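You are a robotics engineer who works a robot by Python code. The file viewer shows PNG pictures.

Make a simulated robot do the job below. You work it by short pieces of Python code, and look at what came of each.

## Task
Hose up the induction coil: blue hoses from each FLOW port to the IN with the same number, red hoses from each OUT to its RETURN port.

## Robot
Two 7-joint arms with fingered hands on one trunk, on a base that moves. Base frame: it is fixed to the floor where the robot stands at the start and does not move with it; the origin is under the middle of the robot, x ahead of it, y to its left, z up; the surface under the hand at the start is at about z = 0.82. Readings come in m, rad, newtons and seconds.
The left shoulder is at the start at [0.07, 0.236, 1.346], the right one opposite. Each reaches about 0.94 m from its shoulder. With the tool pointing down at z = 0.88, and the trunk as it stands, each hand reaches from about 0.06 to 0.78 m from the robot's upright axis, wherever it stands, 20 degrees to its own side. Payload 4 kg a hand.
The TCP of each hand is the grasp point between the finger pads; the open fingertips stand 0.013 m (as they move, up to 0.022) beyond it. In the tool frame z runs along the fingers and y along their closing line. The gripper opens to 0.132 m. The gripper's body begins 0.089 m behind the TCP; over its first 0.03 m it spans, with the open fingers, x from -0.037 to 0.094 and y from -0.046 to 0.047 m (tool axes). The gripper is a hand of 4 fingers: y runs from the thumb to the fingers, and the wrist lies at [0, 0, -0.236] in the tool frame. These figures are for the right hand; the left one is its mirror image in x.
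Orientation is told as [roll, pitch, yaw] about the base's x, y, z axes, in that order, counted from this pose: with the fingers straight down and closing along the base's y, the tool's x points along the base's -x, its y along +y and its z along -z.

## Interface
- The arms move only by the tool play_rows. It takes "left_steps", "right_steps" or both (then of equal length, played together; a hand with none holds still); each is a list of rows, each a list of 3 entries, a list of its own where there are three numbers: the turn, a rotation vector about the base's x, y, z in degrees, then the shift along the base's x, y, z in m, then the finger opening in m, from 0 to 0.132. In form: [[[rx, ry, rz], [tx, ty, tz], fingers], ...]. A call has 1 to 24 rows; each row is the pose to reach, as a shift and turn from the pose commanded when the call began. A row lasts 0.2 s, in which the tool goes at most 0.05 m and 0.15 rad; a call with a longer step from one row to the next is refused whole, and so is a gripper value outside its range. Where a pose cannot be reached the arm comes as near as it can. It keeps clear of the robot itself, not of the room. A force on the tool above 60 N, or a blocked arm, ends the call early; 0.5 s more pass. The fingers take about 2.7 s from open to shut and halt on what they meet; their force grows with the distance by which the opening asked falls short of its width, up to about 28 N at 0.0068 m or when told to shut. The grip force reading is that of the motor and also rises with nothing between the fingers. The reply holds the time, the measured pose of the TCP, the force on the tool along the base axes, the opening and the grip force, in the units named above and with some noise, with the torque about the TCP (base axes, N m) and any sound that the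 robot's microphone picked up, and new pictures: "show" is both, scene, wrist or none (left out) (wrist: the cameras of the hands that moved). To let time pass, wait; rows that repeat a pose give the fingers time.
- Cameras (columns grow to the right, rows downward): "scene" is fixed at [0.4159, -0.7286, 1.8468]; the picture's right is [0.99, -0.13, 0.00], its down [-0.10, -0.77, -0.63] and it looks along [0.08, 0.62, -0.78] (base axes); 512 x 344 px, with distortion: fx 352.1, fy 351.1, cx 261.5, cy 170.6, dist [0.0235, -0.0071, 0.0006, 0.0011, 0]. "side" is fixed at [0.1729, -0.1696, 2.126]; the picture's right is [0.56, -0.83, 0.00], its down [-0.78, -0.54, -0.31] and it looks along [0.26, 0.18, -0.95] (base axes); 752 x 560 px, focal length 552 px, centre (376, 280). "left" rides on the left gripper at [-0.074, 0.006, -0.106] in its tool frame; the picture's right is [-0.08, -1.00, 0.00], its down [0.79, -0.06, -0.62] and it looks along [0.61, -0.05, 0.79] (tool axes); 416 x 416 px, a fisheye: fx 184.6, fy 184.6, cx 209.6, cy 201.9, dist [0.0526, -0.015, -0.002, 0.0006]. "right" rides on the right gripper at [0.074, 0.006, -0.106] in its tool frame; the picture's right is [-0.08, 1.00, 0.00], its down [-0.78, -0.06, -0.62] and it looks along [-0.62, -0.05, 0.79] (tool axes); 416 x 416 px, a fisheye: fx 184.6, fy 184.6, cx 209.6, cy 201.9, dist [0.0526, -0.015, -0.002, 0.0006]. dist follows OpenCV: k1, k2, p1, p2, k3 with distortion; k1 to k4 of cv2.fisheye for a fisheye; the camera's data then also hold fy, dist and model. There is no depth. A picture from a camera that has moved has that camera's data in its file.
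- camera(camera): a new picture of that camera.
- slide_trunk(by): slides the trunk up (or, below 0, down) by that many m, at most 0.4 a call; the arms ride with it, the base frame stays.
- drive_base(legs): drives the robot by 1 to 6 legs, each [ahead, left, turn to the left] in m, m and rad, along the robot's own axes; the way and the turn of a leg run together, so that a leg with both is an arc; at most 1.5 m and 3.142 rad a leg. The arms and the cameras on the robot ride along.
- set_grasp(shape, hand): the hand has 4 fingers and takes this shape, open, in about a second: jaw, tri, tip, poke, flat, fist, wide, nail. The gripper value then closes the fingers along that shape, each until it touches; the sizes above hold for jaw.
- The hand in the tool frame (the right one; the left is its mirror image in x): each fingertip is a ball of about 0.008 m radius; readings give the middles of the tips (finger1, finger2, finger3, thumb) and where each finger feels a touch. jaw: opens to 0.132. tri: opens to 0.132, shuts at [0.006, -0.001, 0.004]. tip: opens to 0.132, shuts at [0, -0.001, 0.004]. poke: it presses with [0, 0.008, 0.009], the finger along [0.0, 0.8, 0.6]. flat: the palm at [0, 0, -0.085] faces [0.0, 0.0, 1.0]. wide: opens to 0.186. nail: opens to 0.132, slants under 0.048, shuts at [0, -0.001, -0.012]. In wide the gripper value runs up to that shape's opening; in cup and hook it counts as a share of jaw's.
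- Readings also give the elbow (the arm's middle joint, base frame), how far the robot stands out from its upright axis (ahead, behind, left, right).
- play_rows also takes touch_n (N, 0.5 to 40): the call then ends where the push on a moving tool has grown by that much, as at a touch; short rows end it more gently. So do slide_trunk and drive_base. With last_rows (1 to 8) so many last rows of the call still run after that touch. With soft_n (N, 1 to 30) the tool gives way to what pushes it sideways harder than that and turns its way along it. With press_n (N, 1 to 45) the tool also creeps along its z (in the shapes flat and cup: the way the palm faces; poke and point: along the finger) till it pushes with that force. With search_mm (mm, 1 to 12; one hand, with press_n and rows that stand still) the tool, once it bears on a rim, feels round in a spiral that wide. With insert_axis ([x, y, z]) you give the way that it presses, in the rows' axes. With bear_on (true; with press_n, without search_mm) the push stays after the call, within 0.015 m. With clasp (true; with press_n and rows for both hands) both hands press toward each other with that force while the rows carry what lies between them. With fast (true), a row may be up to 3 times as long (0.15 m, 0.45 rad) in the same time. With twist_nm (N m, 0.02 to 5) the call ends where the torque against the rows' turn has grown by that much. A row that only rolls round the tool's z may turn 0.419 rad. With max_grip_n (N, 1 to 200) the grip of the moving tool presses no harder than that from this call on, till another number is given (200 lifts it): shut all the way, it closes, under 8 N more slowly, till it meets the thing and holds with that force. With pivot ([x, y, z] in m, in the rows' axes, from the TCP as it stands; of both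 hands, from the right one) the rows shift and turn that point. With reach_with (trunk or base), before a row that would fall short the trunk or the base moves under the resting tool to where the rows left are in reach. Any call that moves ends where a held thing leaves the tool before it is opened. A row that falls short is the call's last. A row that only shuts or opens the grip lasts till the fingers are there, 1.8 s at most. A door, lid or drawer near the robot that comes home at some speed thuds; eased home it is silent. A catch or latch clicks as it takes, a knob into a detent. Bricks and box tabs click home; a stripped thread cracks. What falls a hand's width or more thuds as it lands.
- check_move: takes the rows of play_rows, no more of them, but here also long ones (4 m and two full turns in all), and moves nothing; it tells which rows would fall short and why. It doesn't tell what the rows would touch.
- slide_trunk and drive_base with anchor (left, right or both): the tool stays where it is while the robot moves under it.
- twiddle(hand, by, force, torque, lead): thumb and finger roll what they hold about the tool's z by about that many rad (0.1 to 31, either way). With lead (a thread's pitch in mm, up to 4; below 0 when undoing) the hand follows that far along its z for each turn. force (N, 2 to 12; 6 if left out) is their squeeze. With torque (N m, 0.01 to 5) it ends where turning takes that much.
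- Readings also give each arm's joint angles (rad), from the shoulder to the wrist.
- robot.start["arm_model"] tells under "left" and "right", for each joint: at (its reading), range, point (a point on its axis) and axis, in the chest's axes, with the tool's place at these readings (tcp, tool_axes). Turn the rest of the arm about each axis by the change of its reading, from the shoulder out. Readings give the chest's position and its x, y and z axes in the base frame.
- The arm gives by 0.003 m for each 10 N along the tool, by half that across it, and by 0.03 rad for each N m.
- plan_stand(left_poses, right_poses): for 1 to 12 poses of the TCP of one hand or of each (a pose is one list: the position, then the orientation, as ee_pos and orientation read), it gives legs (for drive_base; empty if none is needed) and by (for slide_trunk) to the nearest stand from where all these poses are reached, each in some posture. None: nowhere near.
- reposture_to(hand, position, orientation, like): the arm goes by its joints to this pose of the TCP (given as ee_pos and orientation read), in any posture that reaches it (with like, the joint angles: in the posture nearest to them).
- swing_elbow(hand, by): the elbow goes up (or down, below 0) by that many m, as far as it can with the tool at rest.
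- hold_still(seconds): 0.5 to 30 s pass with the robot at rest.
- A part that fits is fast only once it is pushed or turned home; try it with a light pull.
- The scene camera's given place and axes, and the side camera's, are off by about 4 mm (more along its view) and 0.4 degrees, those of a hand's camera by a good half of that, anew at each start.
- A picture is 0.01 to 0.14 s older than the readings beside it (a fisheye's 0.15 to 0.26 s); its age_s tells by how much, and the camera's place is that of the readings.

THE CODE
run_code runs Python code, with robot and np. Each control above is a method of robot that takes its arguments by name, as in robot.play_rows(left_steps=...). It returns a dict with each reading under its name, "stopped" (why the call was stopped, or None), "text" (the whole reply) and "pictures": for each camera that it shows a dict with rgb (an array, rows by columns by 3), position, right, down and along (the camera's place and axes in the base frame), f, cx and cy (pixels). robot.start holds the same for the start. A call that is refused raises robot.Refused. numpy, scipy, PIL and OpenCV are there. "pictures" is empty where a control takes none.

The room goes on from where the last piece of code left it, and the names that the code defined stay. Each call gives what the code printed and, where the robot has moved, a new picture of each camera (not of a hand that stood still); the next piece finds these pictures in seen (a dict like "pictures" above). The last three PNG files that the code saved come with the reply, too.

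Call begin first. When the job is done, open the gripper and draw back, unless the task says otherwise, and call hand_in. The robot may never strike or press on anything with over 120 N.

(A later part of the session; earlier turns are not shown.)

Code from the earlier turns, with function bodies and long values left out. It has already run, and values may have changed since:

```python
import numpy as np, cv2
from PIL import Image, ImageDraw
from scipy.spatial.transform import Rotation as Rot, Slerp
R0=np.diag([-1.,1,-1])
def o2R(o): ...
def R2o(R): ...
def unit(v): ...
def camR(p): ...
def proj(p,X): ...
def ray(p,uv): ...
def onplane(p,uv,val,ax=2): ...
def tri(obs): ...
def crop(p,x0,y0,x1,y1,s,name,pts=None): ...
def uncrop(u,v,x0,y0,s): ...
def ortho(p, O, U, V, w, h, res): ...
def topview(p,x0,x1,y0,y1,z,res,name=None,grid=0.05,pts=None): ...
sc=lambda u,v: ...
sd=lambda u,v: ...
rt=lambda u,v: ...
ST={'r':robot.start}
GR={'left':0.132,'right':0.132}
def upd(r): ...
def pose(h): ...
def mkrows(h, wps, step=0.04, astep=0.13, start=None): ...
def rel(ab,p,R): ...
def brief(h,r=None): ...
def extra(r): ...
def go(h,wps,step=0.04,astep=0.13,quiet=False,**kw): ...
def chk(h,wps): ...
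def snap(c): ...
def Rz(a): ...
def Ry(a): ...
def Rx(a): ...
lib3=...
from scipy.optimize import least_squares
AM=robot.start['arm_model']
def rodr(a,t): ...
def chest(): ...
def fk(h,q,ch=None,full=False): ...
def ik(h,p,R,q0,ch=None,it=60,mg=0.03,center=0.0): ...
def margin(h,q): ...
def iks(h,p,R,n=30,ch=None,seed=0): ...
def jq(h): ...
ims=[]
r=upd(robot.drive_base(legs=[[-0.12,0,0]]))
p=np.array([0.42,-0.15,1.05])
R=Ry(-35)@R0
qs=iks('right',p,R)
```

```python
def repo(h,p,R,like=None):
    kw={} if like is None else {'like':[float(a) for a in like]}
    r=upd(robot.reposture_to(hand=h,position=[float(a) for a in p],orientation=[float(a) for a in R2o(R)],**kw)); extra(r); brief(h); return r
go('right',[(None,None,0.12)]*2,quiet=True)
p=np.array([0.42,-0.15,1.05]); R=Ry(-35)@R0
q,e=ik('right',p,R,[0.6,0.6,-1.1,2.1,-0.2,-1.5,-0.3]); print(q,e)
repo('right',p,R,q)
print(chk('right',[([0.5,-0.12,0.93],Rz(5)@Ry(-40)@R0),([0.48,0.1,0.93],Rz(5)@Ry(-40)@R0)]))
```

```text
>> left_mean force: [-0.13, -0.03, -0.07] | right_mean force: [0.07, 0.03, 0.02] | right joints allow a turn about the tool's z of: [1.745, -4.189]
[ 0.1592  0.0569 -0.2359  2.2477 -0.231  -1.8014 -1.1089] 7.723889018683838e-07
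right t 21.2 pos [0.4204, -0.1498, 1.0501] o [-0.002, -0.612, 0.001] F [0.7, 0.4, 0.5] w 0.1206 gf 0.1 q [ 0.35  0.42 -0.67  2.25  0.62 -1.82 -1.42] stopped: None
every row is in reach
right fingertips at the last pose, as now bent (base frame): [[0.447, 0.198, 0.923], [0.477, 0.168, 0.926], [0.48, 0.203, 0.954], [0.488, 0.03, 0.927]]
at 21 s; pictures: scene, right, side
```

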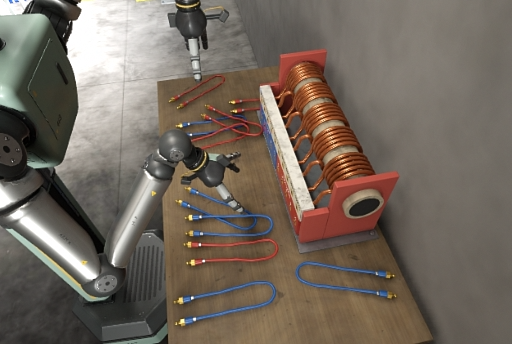

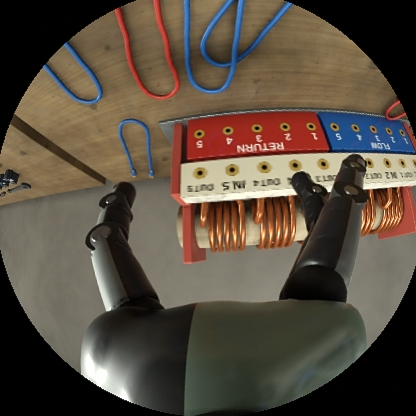

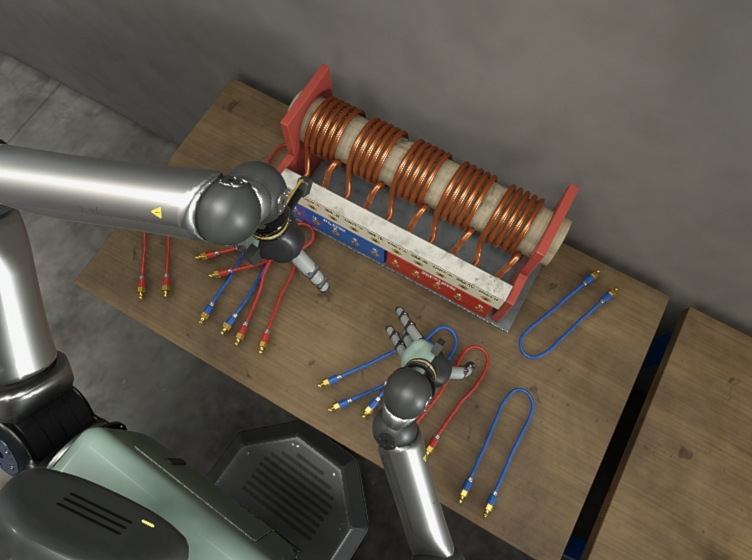

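```python
p=np.array([0.38,0.55,1.12]); R=Rz(0)@Ry(-20)@R0
qs=iks('left',p,R)
for q in qs: print(q.round(2),margin('left',q).min().round(2),fk('left',q,full=True)[2][3])
print(chk('left',[([0.34,0.5,1.28],R0)]))
```

```text
[ 2.19  0.09  2.    1.79  1.07  0.17 -1.86] 0.39 [0.2352 0.2947 1.5353]
[-0.16  2.2  -0.26  1.84 -0.62  0.32 -2.62] 0.37 [0.0108 0.5215 1.5356]
[-0.27  2.43 -0.43  1.86 -0.26  0.38 -2.46] 0.14 [0.0445 0.4737 1.5818]
[ 1.82  1.51 -1.61  1.73 -1.44 -0.03 -2.93] 0.03 [-0.0015  0.5808  1.3569]
left hand would fall short: row 1 (row 1: joint 3, 5 at its end (1 is at the shoulder); short by 0.123 m and 0.0 rad; another posture of the arm reaches the last pose; with reach_with the robot looks for a place from which the rows are in reach)
left fingertips at the last pose, as now bent (base frame): [[0.361, 0.574, 1.276], [0.338, 0.574, 1.276], [0.315, 0.574, 1.276], [0.338, 0.424, 1.277]]
at 21 s; pictures: scene, side
```

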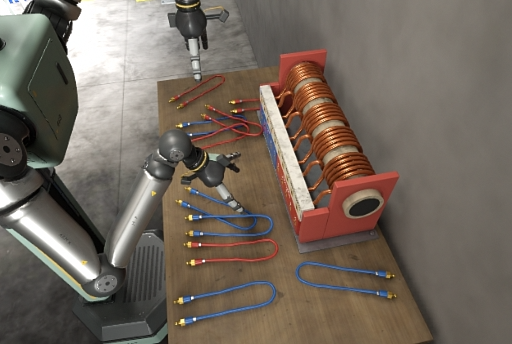

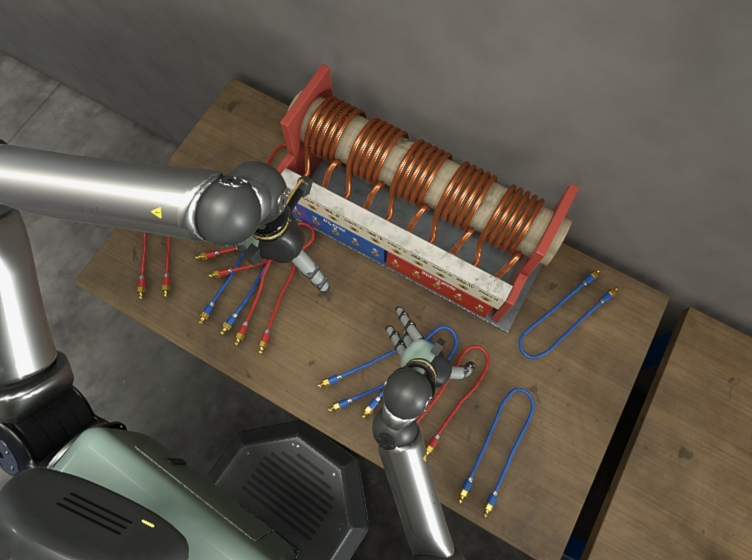

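```python
p=np.array([0.36,0.55,1.08]); R=Rz(20)@Ry(-30)@Rz(180)@R0
qs=iks('left',p,R)
for q in qs: print(q.round(2),margin('left',q).min().round(2),fk('left',q,full=True)[2][3])
q,e=ik('left',p,R,[0.4,0.7,-0.5,2.1,0,-1.6,-0.8]); print(q,e)
repo('left',p,R,q)
```

```text
[ 0.    2.06 -0.42  2.06 -0.63 -0.14  0.83] 0.45 [-0.0235  0.5485  1.4975]
[ 2.22  0.07  2.13  2.05  0.83 -0.19  1.42] 0.43 [0.2324 0.2878 1.5413]
[ 0.59  1.74 -0.68  2.03 -1.03 -0.25  0.68] 0.43 [-0.0534  0.5814  1.3923]
[ 1.22  1.68 -1.22  2.02 -1.15 -0.29  0.64] 0.32 [-0.0553  0.5843  1.3584]
[ 1.54  1.67 -1.51  2.02 -1.19 -0.31  0.63] 0.28 [-0.0553  0.5846  1.3475]
[-0.57  1.41  0.74  2.   -1.34 -0.38  0.59] 0.13 [-0.0512  0.582   1.3031]
[ 0.36  0.14  0.73  2.08  0.16 -1.96 -2.12] 0.04 [0.0918 0.3043 1.035 ]
[ 0.394   0.1053  0.7728  2.0821  0.059  -1.9628 -2.0773] 6.517592972389019e-06
left t 30.4 pos [0.3596, 0.5507, 1.0798] o [0.004, 0.523, -2.79] F [-0.1, -0.8, -0.3] w 0.1318 gf 0.1 q [ 0.59 -0.04  1.02  2.08 -0.47 -1.99 -1.87] stopped: None
at 30 s; pictures: scene, left, side
```

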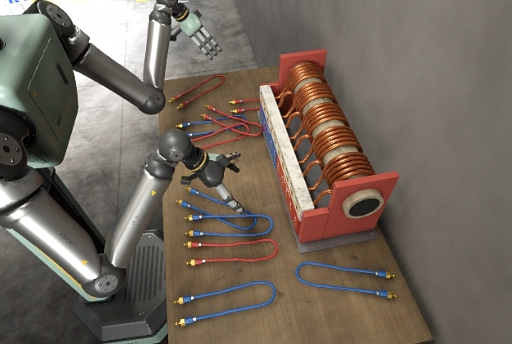

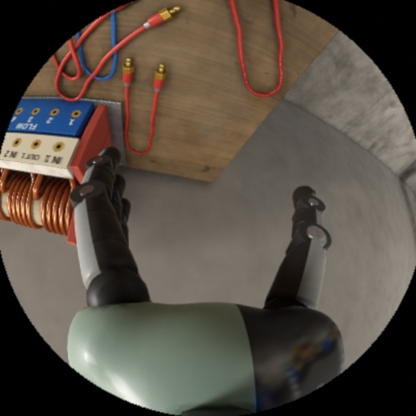

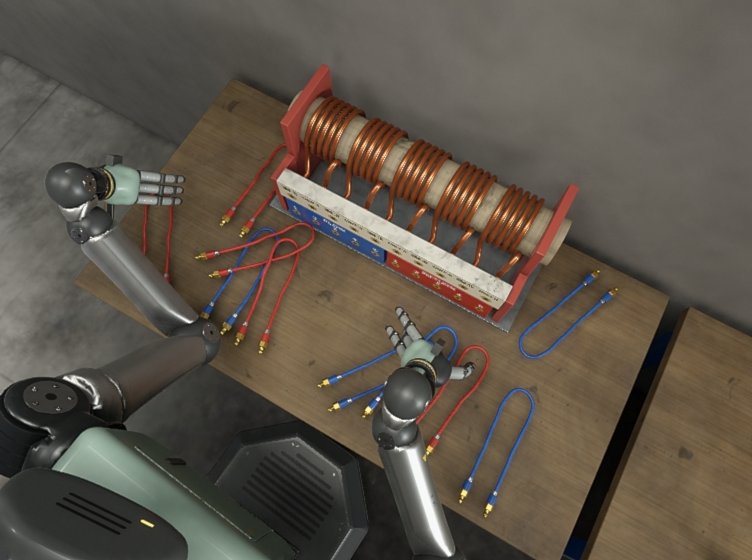

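```python
SIDE0=seen['side']; SCENE0=seen['scene']
def look(h):
    r=upd(robot.hold_still(seconds=0.5)); p=dict(snap(h)); p['tcp']=pose(h); p['hand']=h; return p
YAW=5.2
def xface(y): return 0.58-0.091*(y-0.05)
scan=[]
for (y,d,z,t,yw) in [(-0.15,0.05,0.99,35,5),(-0.15,0.05,0.92,40,5),(-0.05,0.05,0.92,40,5),(-0.05,0.05,0.99,35,5),(0.05,0.05,0.99,35,5),(0.05,0.05,0.92,40,5),(0.15,0.05,0.92,40,5),(0.15,0.05,0.99,35,5)]:
    go('right',[([xface(y+0.1)-d,y,z],Rz(yw)@Ry(-t)@R0,None)]); scan.append(look('right'))
Image.fromarray(np.vstack([np.hstack([np.rot90(s['rgb'],2)[130:,:] for s in scan[i:i+4]]) for i in (0,4)])).save('a.png')
```

```text
>> right joints allow a turn about the tool's z of: [1.745, -3.665]
right t 32.2 pos [0.5397, -0.1476, 0.9893] o [0.001, -0.607, 0.086] F [0.4, -1.0, -1.0] w 0.1206 gf 0.0 q [ 0.35  0.   -0.31  1.78  0.56 -1.51 -1.9 ] stopped: None
   >> right joints allow a turn about the tool's z of: [0.0, -4.189]
right t 34.2 pos [0.5376, -0.1526, 0.9186] o [0.001, -0.699, 0.084] F [0.3, -1.0, 0.1] w 0.1206 gf 0.2 q [ 0.18 -0.16 -0.13  1.72  0.39 -1.18 -1.96] stopped: None
   >> right joints allow a turn about the tool's z of: [0.0, -4.363]
right t 35.8 pos [0.5291, -0.0481, 0.9209] o [0.001, -0.701, 0.093] F [-0.8, -0.7, 0.5] w 0.1206 gf 0.0 q [ 0.25 -0.11 -0.48  1.63  0.66 -1.17 -1.86] stopped: None
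   >> right joints allow a turn about the tool's z of: [1.222, -4.538]
right t 37.0 pos [0.5319, -0.0516, 0.9906] o [-0.004, -0.612, 0.088] F [0.5, 0.2, -0.7] w 0.1206 gf 0.2 q [ 0.46  0.01 -0.65  1.69  0.84 -1.51 -1.84] stopped: None
   >> right joints allow a turn about the tool's z of: [0.698, -4.712]
right t 38.6 pos [0.5199, 0.0489, 0.9923] o [-0.007, -0.611, 0.086] F [0.2, 0.3, 1.0] w 0.1206 gf 0.0 q [ 0.59 -0.09 -0.9   1.52  0.96 -1.52 -1.71] stopped: None
   >> right joints allow a turn about the tool's z of: [0.0, -4.712]
right t 39.9 pos [0.5217, 0.05, 0.9194] o [0.004, -0.699, 0.082] F [-1.3, 0.1, 0.0] w 0.1206 gf 0.1 q [ 0.38 -0.14 -0.78  1.46  0.77 -1.17 -1.65] stopped: None
   >> right joints allow a turn about the tool's z of: [0.524, -4.538]
right t 42.4 pos [0.5119, 0.1517, 0.9205] o [0.002, -0.701, 0.093] F [0.1, -0.3, 0.5] w 0.1206 gf 0.1 q [ 0.63 -0.13 -1.1   1.27  0.34 -1.29 -0.87] stopped: None
   >> right joints allow a turn about the tool's z of: [0.698, -4.538]
right t 43.8 pos [0.5119, 0.1486, 0.9879] o [-0.004, -0.608, 0.089] F [-0.8, -0.6, 0.1] w 0.1206 gf 0.0 q [ 0.68 -0.18 -0.97  1.36  0.26 -1.51 -0.93] stopped: None
at 44 s; pictures: scene, right, side, a.png
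```

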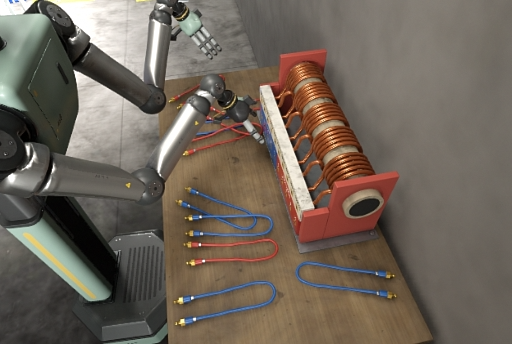

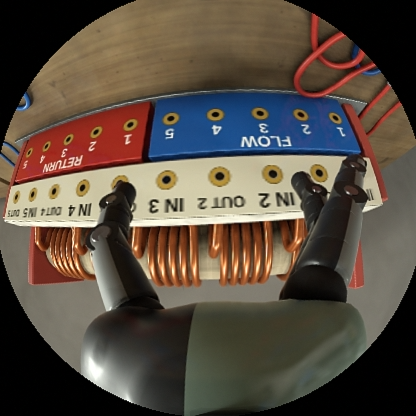

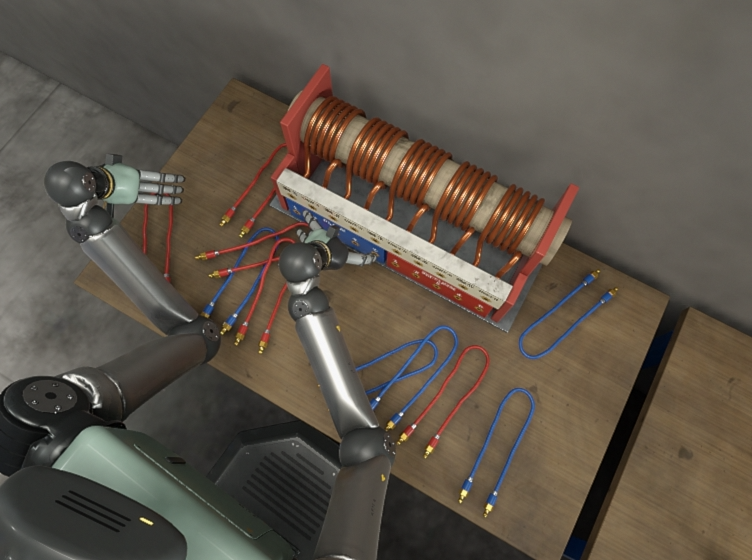

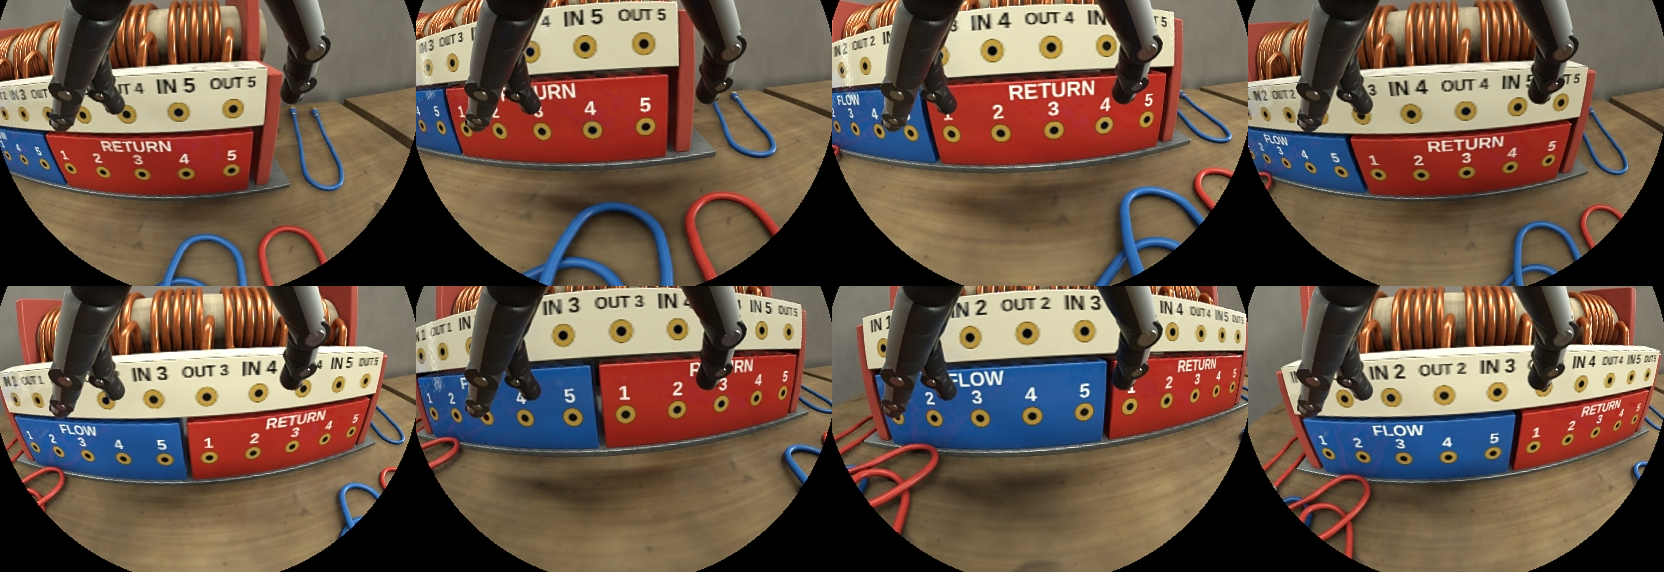

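```python
def mos(i,u,v):
    x=u-416*(i%4); y=v-286*(i//4)+130; return (scan[i],np.array([415-x,415-y],float))
print('ret3',tri([mos(2,1053,130),mos(3,1466,172),mos(5,721,404),mos(0,141,174)]))
print('ret1',tri([mos(2,950,134),mos(3,1378,174),mos(5,625,414),mos(4,209,457)]))
print('flow5',tri([mos(6,1084,411),mos(7,1493,453),mos(5,570,417),mos(4,164,459)]))
print('flow2',tri([mos(6,934,418),mos(7,1362,456),mos(4,57,453)]))
print('out4',tri([mos(2,1051,47),mos(3,1466,111),mos(0,129,114)]))
print('in3',tri([mos(5,562,335),mos(4,153,399),mos(6,1084,331),mos(7,1502,392)]))
print('out5',tri([mos(0,232,109),mos(1,643,43),mos(3,1561,102)]))
```

```text
ret3 (array([ 0.5797, -0.0618,  0.8681]), [0.4366855256898468, 0.9107290666785786, 0.4652610998975553, 0.8131245680288177])
ret1 (array([0.5712, 0.0498, 0.8679]), [0.6180981139068162, 1.3287166878691703, 0.43600026124320146, 0.5726581994673996])
flow5 (array([0.566 , 0.1069, 0.8686]), [0.6723353288158266, 0.4463364320281537, 1.070399773515543, 0.6840278141516458])
flow2 (array([0.5524, 0.2739, 0.868 ]), [0.9641498764705033, 1.6502359901097803, 1.1664384646362584])
out4 (array([ 0.5827, -0.0635,  0.9519]), [1.6274217224583356, 1.9490699775738525, 1.323782709381783])
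in3 (array([0.5655, 0.105 , 0.9531]), [0.7401659539409606, 1.0603698635105363, 2.9668224910125094, 3.1458291230221422])
out5 (array([ 0.5861, -0.1724,  0.9538]), [0.8783775983595344, 0.4936138883249064, 0.9611695684839185])
at 44 s; pictures: none, as the robot has not moved
```

```python
# model: centre c (x,y), yaw, spacing, z low, z up, upper offsets
def portsM(m):
    cx,cy,a,sp,zl,zu,du,su,spu,gap=m
    n=np.array([np.cos(a),np.sin(a),0]); l=np.array([-np.sin(a),np.cos(a),0]); c=np.array([cx,cy,0])
    lo=[c+l*((4.5-i)*sp+(gap if i<5 else -gap))+[0,0,zl] for i in range(10)]
    up=[c+l*((4.5-i)*spu+su)+n*du+[0,0,zu] for i in range(10)]
    return np.array(lo+up)
m0=np.array([0.5685,0.0783,np.radians(4.8),0.056,0.868,0.953,0,0,0.056,0])
def detect(p,X,a,dbg=None):
    l=np.array([-np.sin(a),np.cos(a),0]); res=0.0004; w=0.036
    O=X+l*w/2+np.array([0,0,w/2]); im=ortho(p,O,-l,[0,0,-1],w,w,res).astype(float)
    R_,G_,B_=im[...,0],im[...,1],im[...,2]
    brass=(R_>100)&(G_>0.6*R_)&(G_<0.92*R_)&(B_<0.55*R_)
    yy,xx=np.mgrid[:im.shape[0],:im.shape[1]]
    from scipy import ndimage as ni
    lab,n=ni.label(brass)
    if n==0: return None
    k=1+np.argmax(ni.sum(brass,lab,range(1,n+1))); ring=lab==k; full=ni.binary_fill_holes(ring); hole=full&~ring
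    if hole.sum()<150 or full.sum()<1000: return None
    rr=np.sqrt(full.sum()/np.pi); cy,cx=ni.center_of_mass(full)
    if (full&(np.hypot(xx-cx,yy-cy)<rr)).sum()<0.92*full.sum(): return None
    g=im.mean(2); inner=np.hypot(xx-cx,yy-cy)<rr*0.75; wgt=np.clip(np.median(g[ring])*0.8-g,0,None)*inner
    hx,hy=(wgt*xx).sum()/wgt.sum(),(wgt*yy).sum()/wgt.sum()
    if dbg is not None: dbg.append((rr*res,np.sqrt(hole.sum()/np.pi)*res,(hx-cx)*res,(hy-cy)*res))
    Y=O-l*hx*res-np.array([0,0,hy*res]); return proj(p,Y)[0]
obs=[]; dbg=[]
for si,p in enumerate(scan):
    for k,X in enumerate(portsM(m0)):
        d=unit(X-p['position'])
        if d@[0.996,0.09,0]<0.68: continue
        uv=detect(p,X,m0[2],dbg)
        if uv is not None: obs.append((si,k,uv))
print(len(obs),np.mean(dbg,0),np.std(dbg,0))
def corr(p,c):
    # c: rotation (3) and shift (3) of the camera in its own axes
    M=camR(p); M2=Rot.from_rotvec(c[:3]).as_matrix()@M; q=dict(p); q['right'],q['down'],q['along']=M2; q['position']=p['position']+M.T@c[3:6]; return q
def resid(x):
    X=portsM(x[:10]); c=x[10:16]; ps=[corr(corr(p,c),np.r_[x[16+3*i:19+3*i],0,0,0]) for i,p in enumerate(scan)]
    r=[(proj(ps[si],X[k])[0]-uv)/0.3 for si,k,uv in obs]
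    return np.r_[np.ravel(r),c[:3]/0.005,c[3:]/0.002,x[16:]/0.002]
s=least_squares(resid,np.r_[m0,np.zeros(6+3*len(scan))],loss='soft_l1'); print(s.x[:10],np.degrees(s.x[2]),s.x[10:16],s.x[16:].round(4)); print(np.std(s.fun[:2*len(obs)])*0.3)
print(np.sqrt(np.diag(np.linalg.inv(s.jac.T@s.jac)))[:16])
```

```text
58 [ 0.0103  0.0047 -0.      0.0002] [0.0005 0.0002 0.0002 0.0002]
[0.5683 0.0779 0.0819 0.0561 0.8668 0.952  0.0006 0.     0.0562 0.0002] 4.694915958408468 [-0.002  -0.0014  0.0025 -0.0002 -0.0007 -0.0013] [-0.0003  0.0009  0.0002 -0.007   0.      0.0007 -0.0019 -0.0017 -0.0007  0.0102 -0.004  -0.      0.001   0.0003 -0.0001 -0.0011 -0.0007 -0.0003  0.0059
  0.0019  0.0001 -0.0006  0.0011  0.0005]
0.1701520822804965
[0.0023 0.0021 0.0015 0.0001 0.002  0.002  0.0005 0.0001 0.0001 0.0002 0.0037 0.0022 0.0012 0.002  0.0021 0.0023]
at 44 s; pictures: none, as the robot has not moved
```

```python
MP=s.x[:10].copy(); CAL={'right':s.x[10:16].copy(),'left':np.zeros(6)}
PORT=portsM(MP); print(PORT)
lib4=r'''
CMD={'left':None,'right':None}
def angd(A,B): return np.linalg.norm(Rot.from_matrix(A@B.T).as_rotvec())
def cpose(h):
    p,R=pose(h); c=CMD[h]
    if c is None or np.linalg.norm(c[0]-p)>0.005 or angd(c[1],R)>0.035: CMD[h]=(p,R)
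    return CMD[h]
def go(h,wps,step=0.04,astep=0.13,quiet=False,**kw):
    p,R=cpose(h); ab=mkrows(h,wps,step,astep,(p,R)); r=None
    for i in range(0,len(ab),24):
        ch=ab[i:i+24]
        r=upd(robot.play_rows(**{h+'_steps':rel(ch,p,R)},**kw)); GR[h]=ch[-1][2]; extra(r)
        p,R=ch[-1][0],ch[-1][1]; CMD[h]=(p,R)
        if r['stopped'] or 'press_n' in kw or 'soft_n' in kw: CMD[h]=None; break
        if np.linalg.norm(pose(h)[0]-p)>0.012 or angd(pose(h)[1],R)>0.06: print('   FELL SHORT'); CMD[h]=None; break
    if not quiet or r['stopped']: brief(h,r)
    e=np.linalg.norm(pose(h)[0]-ab[-1][0]); a=angd(pose(h)[1],ab[-1][1])
    if e>0.003 or a>0.02: print('   off by',round(e,4),round(a,3))
    return r
def extra(r):
    keep=[l for l in r['text'].split('\n') if not any(l.startswith(k) for k in ('clock','left_ee','right_ee','left_ori','right_ori','left_force','right_force','left_torque','right_torque','left_grip','right_grip','left_shape','right_shape','left_fingertips','right_fingertips','left_joint','right_joint','left_elbow','right_elbow','trunk travel','robot x','stands out','chest ','at ','left_mean','right_mean'))]
    keep=[k for k in keep if k.strip()]
    if keep: print('   >>',' | '.join(keep))
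def repo(h,p,R,like=None):
    kw={} if like is None else {'like':[float(a) for a in like]}
    r=upd(robot.reposture_to(hand=h,position=[float(a) for a in p],orientation=[float(a) for a in R2o(R)],**kw)); extra(r); brief(h); CMD[h]=None; return r
def drive(legs,**kw):
    r=upd(robot.drive_base(legs=legs,**kw)); extra(r); CMD['left']=CMD['right']=None; print('base',r['robot x, y, heading'],r['stopped']); return r
def trunk(by,**kw):
    r=upd(robot.slide_trunk(by=by,**kw)); extra(r); CMD['left']=CMD['right']=None; print('chest',r['chest position'],r['stopped']); return r
def HR(yaw,tilt,roll=0): return Rz(yaw)@Ry(-tilt)@Rx(roll)@R0
def look(h,t=0.6):
    r=upd(robot.hold_still(seconds=t)); p=corr(dict(snap(h)),CAL[h]); p['tcp']=pose(h); p['hand']=h; return p
def turnpath(p0,p1,y0,y1,t0,t1,n=None):
    n=n or int(max(1,np.ceil(abs(y1-y0)/30)))
    return [(np.array(p0)+(np.array(p1)-np.array(p0))*i/n,HR(y0+(y1-y0)*i/n,t0+(t1-t0)*i/n),None) for i in range(1,n+1)]
'''
open('lib4.py','w').write(lib4); exec(lib4)
print(ST['r']['trunk travel left (down, up)'],ST['r']['chest position'])
w=[([0.42,0.0,1.0],HR(5,25),None)]+turnpath([0.42,0,1.0],[0.28,-0.255,0.92],5,-180,25,25)+[([0.27,-0.255,0.835],HR(-180,25),None)]
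print(chk('right',w))
```

```text
[[ 0.5476  0.3298  0.8668]
 [ 0.5522  0.2739  0.8668]
 [ 0.5568  0.2179  0.8668]
 [ 0.5614  0.162   0.8668]
 [ 0.566   0.106   0.8668]
 [ 0.5706  0.0498  0.8668]
 [ 0.5752 -0.0061  0.8668]
 [ 0.5798 -0.0621  0.8668]
 [ 0.5844 -0.118   0.8668]
 [ 0.5889 -0.174   0.8668]
 [ 0.5482  0.33    0.952 ]
 [ 0.5528  0.274   0.952 ]
 [ 0.5574  0.218   0.952 ]
 [ 0.562   0.162   0.952 ]
 [ 0.5666  0.106   0.952 ]
 [ 0.5712  0.05    0.952 ]
 [ 0.5757 -0.006   0.952 ]
 [ 0.5803 -0.062   0.952 ]
 [ 0.5849 -0.118   0.952 ]
 [ 0.5895 -0.174   0.952 ]]
[-0.825, 0.115] [-0.1183, 0.0021, 1.344]
right hand would fall short: row 5, 6, 7, 8 (row 5: joint 5, 7 at its end (1 is at the shoulder); short by 0.03 m and 0.314 rad; another posture of the arm reaches the last pose; with reach_with the robot looks for a place from which the rows are in reach)
right fingertips at the last pose, as now bent (base frame): [[0.295, -0.356, 0.835], [0.268, -0.323, 0.831], [0.254, -0.358, 0.856], [0.269, -0.185, 0.831]]
at 44 s; pictures: scene, side
```

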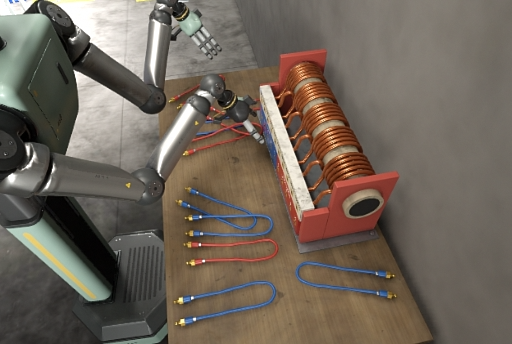

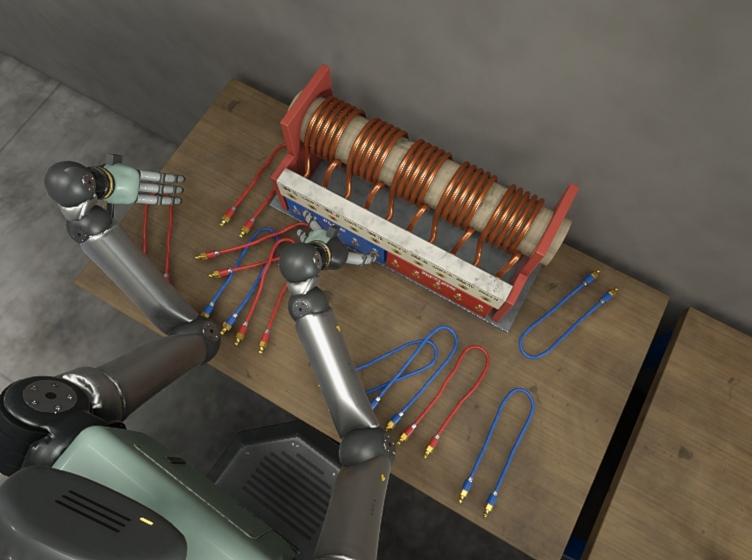

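```python
def chs(x,y,z,yaw=0): return (np.array([x+0.004,y,z]),Rz(yaw))
import time; t0=time.time()
for bx in (-0.12,-0.25):
  for z in (1.345,1.45):
    ch=chs(bx,0,z); print('base',bx,z)
    for nm,p,R in [('pick',[0.25,-0.25,0.833],HR(-180,25)),('pickL',[0.25,0.0,0.833],HR(-180,25)),('insL',[0.56,-0.17,0.87],HR(5,25)),('insU',[0.56,-0.17,0.955],HR(5,25))]:
        qs=iks('right',p,R,n=14,ch=ch)
        print('  ',nm,[(list(q.round(1)),round(margin('right',q).min(),2)) for q in qs[:3]].__repr__().replace('np.float64',''))
print(time.time()-t0)
```

```text
base -0.12 1.345
   pick [([(1.4), (0.7), (-2.1), (1.6), (-1.2), (0.2), (-2.2)], (0.25))]
   pickL [([(1.4), (0.1), (-2.0), (1.4), (-1.2), (0.3), (-1.8)], (0.31))]
   insL [([(1.3), (0.5), (-1.7), (1.3), (-0.9), (-0.4), (0.6)], (0.59)), ([(0.5), (0.1), (-0.2), (1.4), (-0.7), (-1.3), (-0.8)], (0.55)), ([(0.4), (0.0), (-0.1), (1.4), (-0.3), (-1.4), (-1.2)], (0.43))]
   insU [([(1.4), (0.6), (-1.7), (1.5), (-1.1), (-0.4), (0.7)], (0.41)), ([(0.5), (-0.0), (0.0), (1.5), (-0.8), (-1.6), (-0.9)], (0.37)), ([(0.5), (-0.0), (-0.2), (1.6), (0.5), (-1.6), (-1.9)], (0.36))]
base -0.12 1.45
   pick [([(1.1), (0.5), (-2.0), (1.3), (-1.1), (0.1), (-2.4)], (0.32)), ([(1.3), (-0.4), (2.4), (1.4), (0.8), (0.3), (-1.0)], (0.03))]
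   pickL [([(1.1), (-0.0), (-2.0), (1.0), (-1.2), (0.2), (-2.1)], (0.29)), ([(0.1), (-0.3), (-0.2), (1.2), (-0.3), (-1.8), (2.2)], (0.13))]
   insL [([(1.1), (0.4), (-1.7), (1.0), (-0.7), (-0.4), (0.4)], (0.81)), ([(0.4), (-0.0), (-0.1), (1.1), (-0.0), (-1.1), (-1.5)], (0.39))]
   insU [([(1.2), (0.5), (-1.7), (1.3), (-0.8), (-0.4), (0.5)], (0.64)), ([(0.4), (0.1), (-0.2), (1.3), (-0.5), (-1.3), (-0.9)], (0.52)), ([(0.4), (0.0), (-0.1), (1.4), (-0.2), (-1.3), (-1.3)], (0.43))]
base -0.25 1.345
   pick [([(1.5), (0.3), (-2.3), (1.0), (-1.2), (0.6), (-2.4)], (0.27)), ([(1.4), (-0.3), (2.2), (1.0), (1.2), (0.5), (-0.7)], (0.12))]
   pickL [([(1.4), (-0.3), (-2.5), (0.7), (-1.0), (0.9), (-2.1)], (0.09)), ([(1.3), (-0.4), (2.5), (0.3), (1.3), (0.9), (-0.0)], (0.03))]
   insL [([(1.0), (0.0), (-0.3), (0.5), (-0.4), (-0.9), (-1.0)], (0.44)), ([(0.9), (-0.1), (0.0), (0.6), (0.1), (-1.0), (-1.7)], (0.3)), ([(1.3), (-0.2), (2.3), (0.3), (0.6), (0.3), (2.4)], (0.24))]
   insU [([(1.1), (0.2), (-0.5), (0.6), (-0.9), (-1.0), (-0.5)], (0.55)), ([(0.9), (0.1), (-0.2), (0.8), (-0.6), (-1.2), (-0.9)], (0.47)), ([(1.4), (0.2), (-1.4), (0.5), (-1.0), (-0.3), (0.1)], (0.46))]
base -0.25 1.45
   pick [([(0.6), (0.1), (0.2), (0.6), (-1.0), (-1.7), (2.4)], (0.31)), ([(1.2), (-0.0), (2.5), (0.4), (1.1), (0.8), (-0.6)], (0.07)), ([(1.2), (0.1), (-2.5), (0.5), (-1.0), (0.8), (-2.5)], (0.03))]
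   pickL [([(0.7), (-0.3), (-0.1), (0.3), (-0.0), (-1.5), (1.9)], (0.08))]
   insL []
   insU [([(1.0), (0.0), (-0.3), (0.4), (-0.3), (-0.9), (-1.2)], (0.36)), ([(0.9), (-0.1), (-0.1), (0.5), (-0.0), (-0.9), (-1.5)], (0.34)), ([(1.3), (-0.1), (2.5), (0.2), (0.5), (0.5), (2.2)], (0.03))]
11.440548181533813
at 44 s; pictures: none, as the robot has not moved
```

```python
go('right',[([0.42,-0.1,1.05],HR(5,25),None)])
trunk(0.11)
p=np.array([0.15,0.62,1.1]); R=Rz(180)@R0
q,e=ik('left',p,R,[0.9,0.9,-1.2,1.7,-0.8,-0.3,0.5],center=0.3); print(q,e,fk('left',q,full=True)[2][3])
repo('left',p,R,q)
p=np.array([0.40,-0.15,1.05]); R=HR(60,15)
q,e=ik('right',p,R,[1.3,0.7,-1.8,1.6,-1.0,-0.2,-0.5],center=0.3); print(q,e,fk('right',q,full=True)[2][3])
repo('right',p,R,q)
```

```text
>> right joints allow a turn about the tool's z of: [4.363, -1.745]
right t 46.3 pos [0.4196, -0.1, 1.0505] o [0.001, -0.435, 0.085] F [0.5, 0.0, 0.4] w 0.1206 gf 0.1 q [ 0.35  0.11 -0.49  2.12  0.23 -1.99 -1.36] stopped: None
chest [-0.1183, 0.0006, 1.455] None
[ 0.404   1.9908 -0.9905  1.8938 -0.9369  0.2013  0.1056] 1.8046501762886167e-05 [-0.0828  0.5645  1.5696]
left t 53.3 pos [0.1511, 0.6211, 1.0997] o [0.0, -0.003, -3.138] F [0.1, -0.2, -0.1] w 0.1318 gf 0.1 q [ 0.38  2.   -0.99  1.9  -0.92  0.2   0.12] stopped: None
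[ 1.4259  0.775  -1.7155  1.8305 -1.0919 -0.1548 -0.0437] 3.1098766010440604e-05 [ 0.2136 -0.4529  1.4167]
right t 56.4 pos [0.4, -0.1498, 1.0507] o [0.004, -0.265, 1.047] F [-0.7, 0.1, -0.4] w 0.1206 gf 0.1 q [ 1.4   0.78 -1.66  1.85 -1.13 -0.17 -0.04] stopped: None
at 56 s; pictures: scene, right, left, side
```

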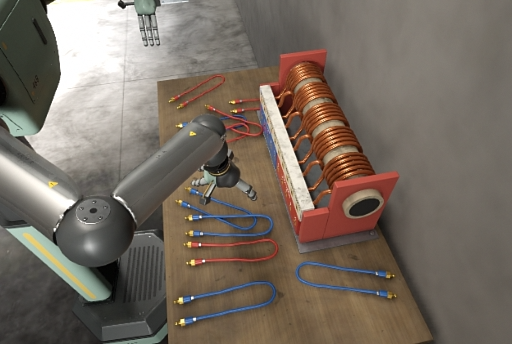

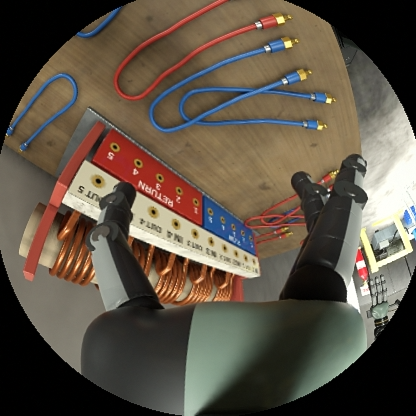

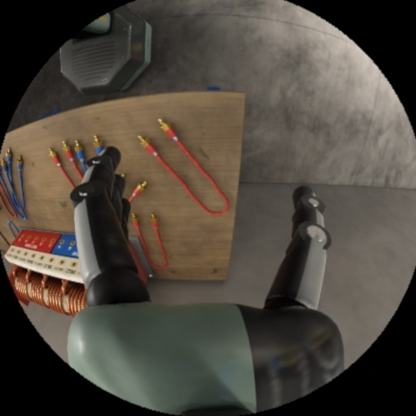

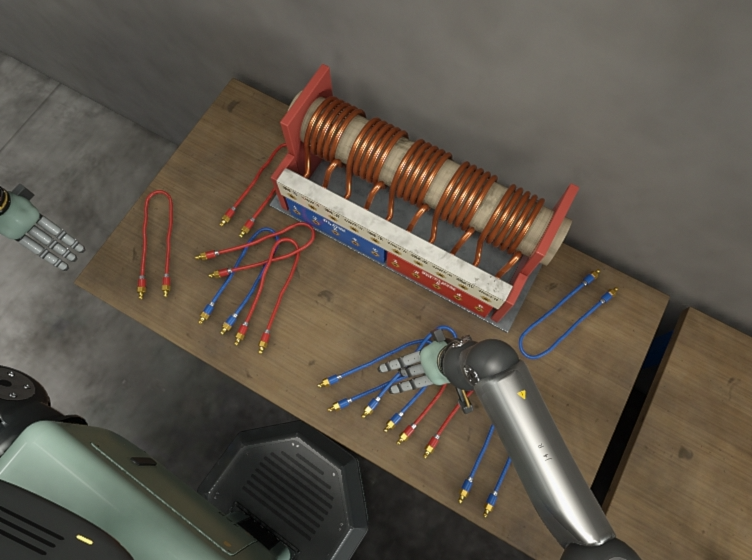

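```python
V=[]
go('right',turnpath([0.40,-0.15,1.05],[0.27,-0.2,0.90],60,180,15,0))
go('right',[([0.23,-0.21,0.86],HR(180,0),None)]); V.append(look('right'))
go('right',[([0.25,-0.21,0.86],HR(180,25),None)]); V.append(look('right'))
go('right',[([0.255,-0.20,0.89],HR(135,10),None),([0.255,-0.19,0.865],HR(90,10),None)]); V.append(look('right'))
go('right',[([0.255,-0.14,0.865],HR(90,25),None)]); V.append(look('right'))
Image.fromarray(np.hstack([np.array(crop(v,110,50,310,270,2,None)) for v in V])).save('a.png')
```

```text
>> right joints allow a turn about the tool's z of: [5.236, -1.047]
right t 60.7 pos [0.269, -0.1982, 0.9005] o [-0.006, 0.005, -3.136] F [-0.1, -0.3, -1.2] w 0.1206 gf 0.1 q [ 1.36  0.67 -2.14  1.89 -0.93 -0.37 -2.  ] stopped: None
   >> right joints allow a turn about the tool's z of: [5.411, -1.047]
right t 61.7 pos [0.2302, -0.2091, 0.8617] o [-0.004, 0.006, -3.139] F [-1.0, -0.4, 0.5] w 0.1206 gf 0.1 q [ 1.26  0.7  -2.19  1.89 -0.83 -0.47 -2.06] stopped: None
   >> right joints allow a turn about the tool's z of: [5.411, -1.047]
right t 64.1 pos [0.2515, -0.2093, 0.8588] o [-0.005, -0.432, -3.139] F [-0.3, 0.4, 0.2] w 0.1206 gf 0.1 q [ 1.27  0.48 -2.15  1.41 -1.06  0.2  -2.19] stopped: None
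   >> right joints allow a turn about the tool's z of: [4.014, -2.443]
right t 68.0 pos [0.2547, -0.1907, 0.8647] o [-0.001, -0.167, 1.566] F [-0.3, -0.2, 0.3] w 0.1206 gf 0.0 q [ 1.05  0.83 -1.87  1.82 -0.82 -0.39 -0.74] stopped: None
   >> right joints allow a turn about the tool's z of: [4.189, -2.269]
right t 69.5 pos [0.2555, -0.1404, 0.8656] o [0.0, -0.43, 1.569] F [0.2, 1.4, 0.0] w 0.1206 gf 0.0 q [ 0.97  0.87 -1.82  1.79 -0.61 -0.2  -0.88] stopped: None
at 70 s; pictures: scene, right, side, a.png
```

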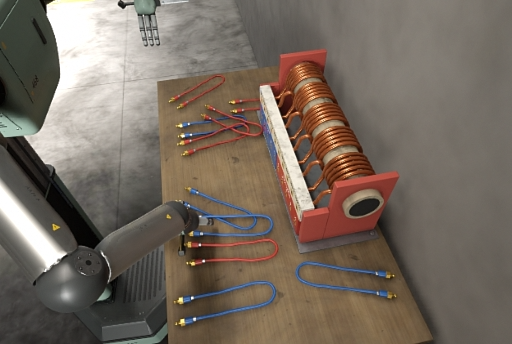

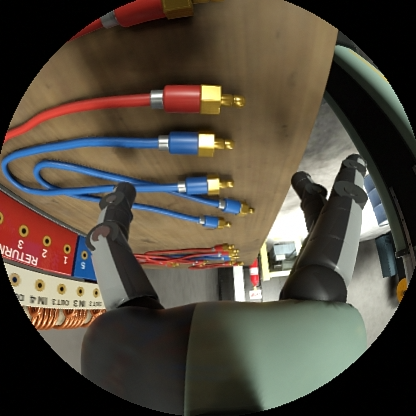

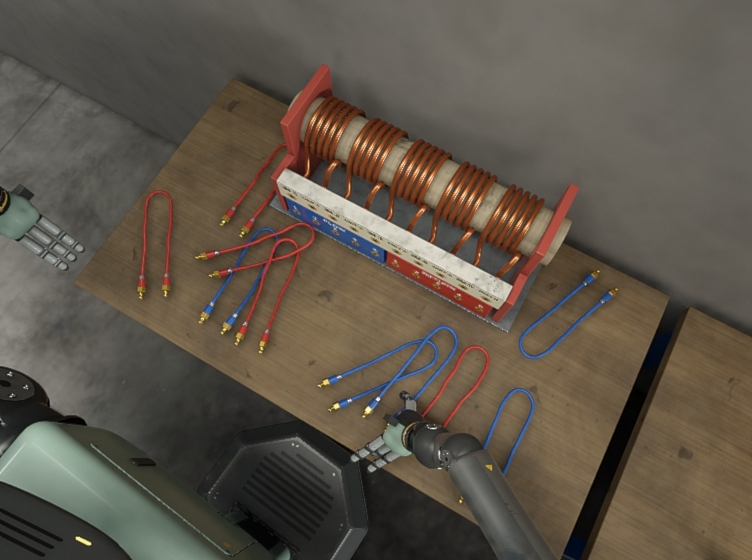

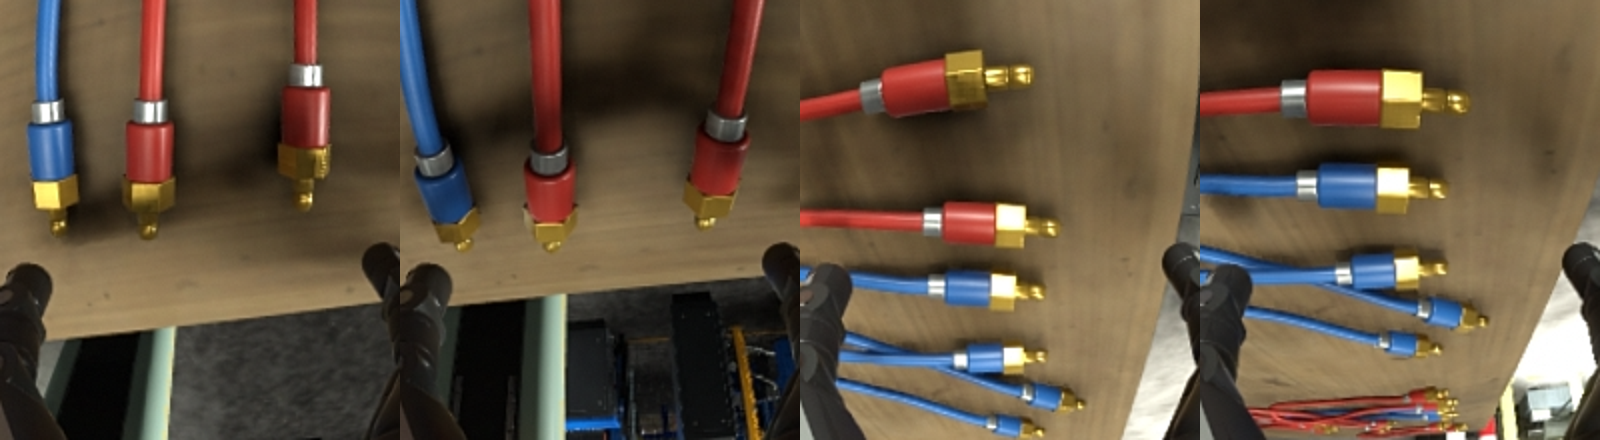

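```python
def vv(i,u,v): return (V[i],uncrop(u-400*i,v,110,50,2))
print('ball',tri([vv(0,149,231),vv(2,1054,229),vv(3,1461,103)]))
print('ferr',tri([vv(0,151,112),vv(1,549,161),vv(2,934,222),vv(3,1295,97)]))
print('ball2',tri([vv(0,305,200),vv(2,1024,74),vv(1,705,222)]))
print('ball3',tri([vv(0,59,227),vv(2,1038,292),vv(3,1441,189)]))
b=tri([vv(0,149,231),vv(2,1054,229),vv(3,1461,103)])[0]; f=tri([vv(0,151,112),vv(1,549,161),vv(2,934,222),vv(3,1295,97)])[0]
a=unit(b-f); print(a)
ims=[]
for v in (V[3],V[2]):
    d=unit(b-v['position']); up=unit(np.cross(a,d)); up*=np.sign(up[2])
    im=Image.fromarray(ortho(v,b-a*0.07+up*0.018,a,-up,0.08,0.036,0.0001)); dr=ImageDraw.Draw(im)
    for k in range(0,81,5): dr.line((k*10,0,k*10,8),fill=(255,255,255)); dr.text((k*10,10),str(k-70))
    for k in range(-15,16,5): dr.line((0,180+k*10,8,180+k*10),fill=(255,255,255))
    ims.append(np.array(im))
Image.fromarray(np.vstack(ims)).save('a.png')
```

```text
ball (array([ 0.2311, -0.1861,  0.8234]), [3.1264625534189796, 0.8862911972762788, 3.01815171433922])
ferr (array([ 0.2829, -0.1956,  0.8263]), [2.5862149469241498, 1.52146553880763, 0.7780673182057305, 2.1177778573367436])
ball2 (array([ 0.2427, -0.2547,  0.8236]), [2.1700167060537487, 2.7887962608837245, 0.31961622582810945])
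ball3 (array([ 0.2376, -0.1451,  0.8227]), [2.370703882620855, 0.3136156041841256, 2.8688328323682915])
[-0.9819  0.1806 -0.0565]
at 70 s; pictures: a.png
```

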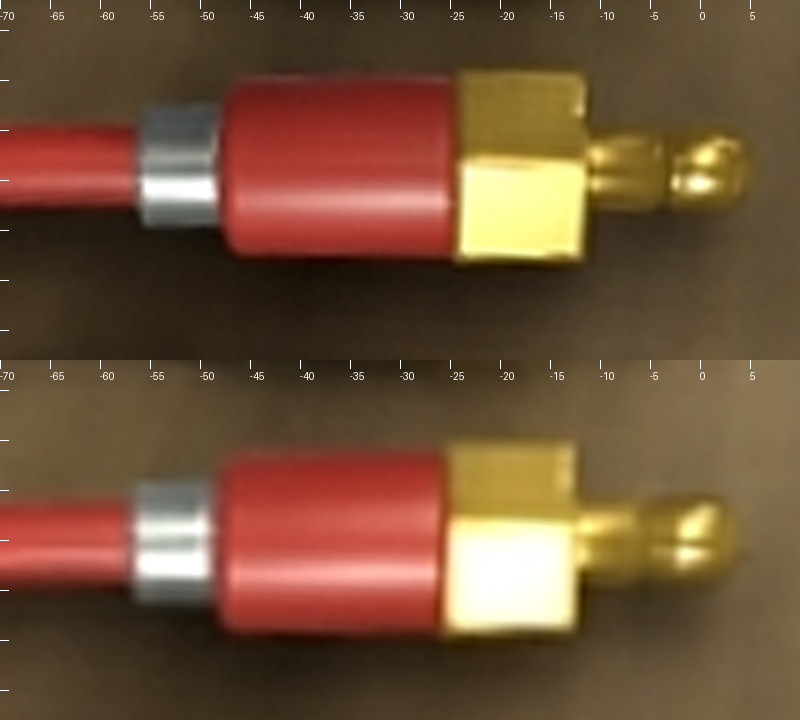

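```python
def rawlook(h,t=1.0):
    r=upd(robot.hold_still(seconds=t)); p=dict(snap(h)); p['tcp']=pose(h); p['hand']=h; return p
go('right',[([0.30,-0.12,0.95],HR(70,25),None)],quiet=True)
scan2=[]
for (x,y,z,yw,t,ro) in [(0.46,-0.05,0.95,45,25,0),(0.48,-0.08,0.93,25,25,25),(0.52,-0.1,0.92,5,25,0),(0.52,-0.1,0.97,5,30,-30),(0.48,-0.1,0.93,-30,25,0),(0.50,-0.05,0.90,5,15,0),(0.50,0.0,0.96,5,30,35),(0.53,0.0,0.88,5,25,0),(0.53,0.0,0.96,5,25,0)]:
    go('right',[([x,y,z],HR(yw,t,ro),None)],quiet=True); scan2.append(rawlook('right'))
for i in range(3):
    p=rawlook('right',0.5); scan2.append(p); print(p['position'],p['along'],p['tcp'][0],R2o(p['tcp'][1]))
brief('right')
```

```text
>> right joints allow a turn about the tool's z of: [3.491, -2.793]
   >> right joints allow a turn about the tool's z of: [4.538, -3.491]
   off by 0.0036 0.008
   >> right joints allow a turn about the tool's z of: [4.189, -3.665]
   >> right joints allow a turn about the tool's z of: [4.712, -4.189]
   >> right joints allow a turn about the tool's z of: [5.061, -4.538]
   >> right joints allow a turn about the tool's z of: [4.538, -5.061]
   >> right joints allow a turn about the tool's z of: [4.538, -4.189]
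   >> right joints allow a turn about the tool's z of: [3.84, -3.84]
   >> right joints allow a turn about the tool's z of: [3.142, -4.189]
   >> right joints allow a turn about the tool's z of: [4.189, -4.363]
[ 0.4205 -0.0013  1.0245] [ 0.8887  0.0301 -0.4576] [0.5316 0.0025 0.9591] [-0.005 -0.431  0.089]
[ 0.4205 -0.0014  1.0245] [ 0.8886  0.0301 -0.4576] [0.5316 0.0025 0.9591] [-0.005 -0.431  0.089]
[ 0.4205 -0.0014  1.0245] [ 0.8887  0.03   -0.4575] [0.5316 0.0025 0.9591] [-0.005 -0.431  0.089]
right t 94.9 pos [0.5316, 0.0025, 0.9591] o [-0.005, -0.431, 0.089] F [0.0, 0.1, 0.6] w 0.1206 gf 0.1 q [ 1.    0.17 -1.27  1.14 -1.   -0.84  0.45] stopped: None
at 95 s; pictures: scene, right, side
```

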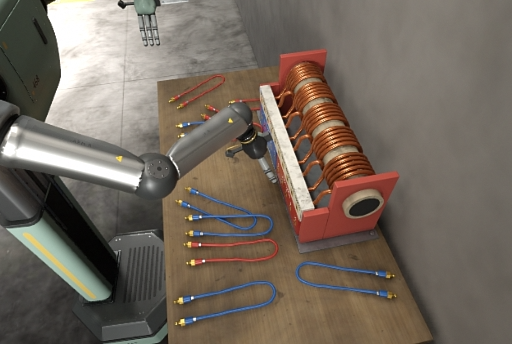

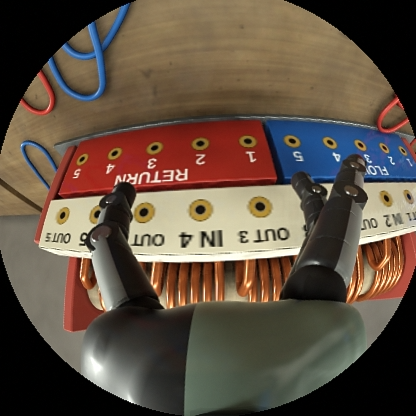

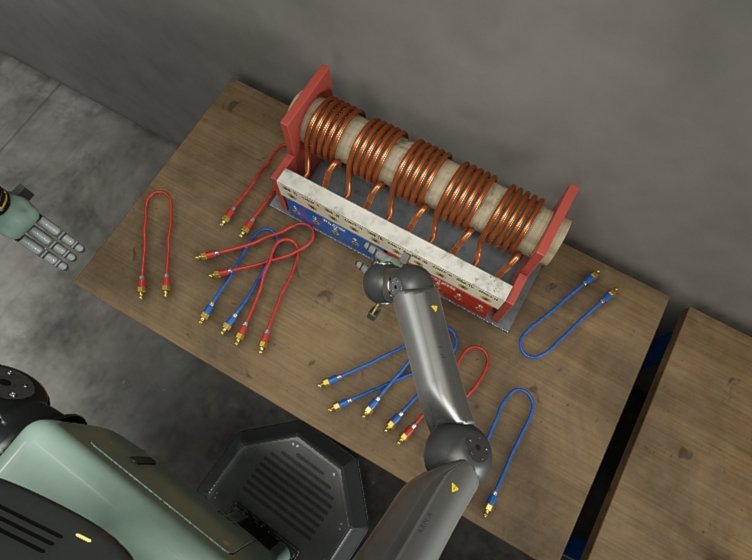

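```python
allv=scan+scan2
obs=[]
for si,p in enumerate(allv):
    pc=corr(p,CAL['right'])
    for k,X in enumerate(PORT):
        d=unit(X-p['position'])
        if d@[0.996,0.09,0]<0.62: continue
        uv=detect(pc,X,MP[2])
        if uv is not None: obs.append((si,k,uv))
print(np.bincount([o[0] for o in obs]))
def resid(x):
    X=portsM(x[:10]); c=x[10:16]; ps=[corr(corr(p,c),x[16+6*i:22+6*i]) for i,p in enumerate(allv)]
    r=[(proj(ps[si],X[k])[0]-uv)/0.2 for si,k,uv in obs]
    return np.r_[np.ravel(r),c[:3]/0.005,c[3:]/0.003,(x[16:].reshape(-1,6)/[.002,.002,.002,.0004,.0004,.0004]).ravel()]
s=least_squares(resid,np.r_[MP,CAL['right'],np.zeros(6*len(allv))],loss='soft_l1',x_scale=0.001); print(s.x[:10],np.degrees(s.x[2]),s.x[10:16]); print((s.x[16:].reshape(-1,6)*1000).round(1)); print(np.std(s.fun[:2*len(obs)])*0.2)
print(np.sqrt(np.diag(np.linalg.inv(s.jac.T@s.jac)))[:16])
```

```text
[ 6  7 11  9  9 11 10 10 10  8  7  9 10  7 12  6  7  7  7  7]
[ 0.5693  0.0753  0.0829  0.0562  0.8698  0.9552 -0.0001  0.0001  0.0562  0.    ] 4.752403493345156 [ 0.0064 -0.0015  0.0026 -0.0029  0.0015 -0.0021]
[[-1.1  0.4  0.2 -0.2 -0.3 -0.2]
 [-2.9 -0.2  0.5 -0.4 -1.1 -0.7]
 [-1.7 -0.1 -0.7  0.4 -0.6  1. ]
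 [ 1.9 -0.9 -0.2  0.7  1.2  0. ]
 [-1.  -0.4 -0.2 -0.  -0.3  0.1]
 [-1.3 -0.  -0.1  0.2 -0.6  1.2]
 [ 1.1  1.   0.2 -0.   0.4 -0.1]
 [-1.4  0.2  0.5 -0.1 -0.5 -0.4]
 [ 1.1 -0.8  0.4  0.1  0.1  0.2]
 [ 1.4 -0.1 -2.3 -0.2 -0.   0.2]
 [ 1.3 -0.5 -2.3  0.7  0.6  0.4]
 [ 0.2 -0.7  1.1 -0.  -0.1 -0.1]
 [-0.3 -0.6  0.9 -0.1 -0.1  0.3]
 [-0.  -1.3 -0.9  0.2  0.1  0.2]
 [ 0.4 -1.8 -2.2  0.8 -0.1 -0.4]
 [ 0.3  0.5 -0.2  0.1  0.1  0. ]
 [ 0.4  1.3  1.  -0.4  0.3 -0.2]
 [ 0.4  1.3  1.  -0.4  0.3 -0.2]
 [ 0.4  1.2  1.  -0.3  0.3 -0.2]
 [ 0.4  1.2  1.  -0.3  0.3 -0.2]]
0.04952607658846835
[0.0006 0.0005 0.0015 0.0001 0.0008 0.0008 0.0002 0.0001 0.0001 0.0001 0.0018 0.0015 0.0008 0.0004 0.0008 0.0005]
at 95 s; pictures: none, as the robot has not moved
```

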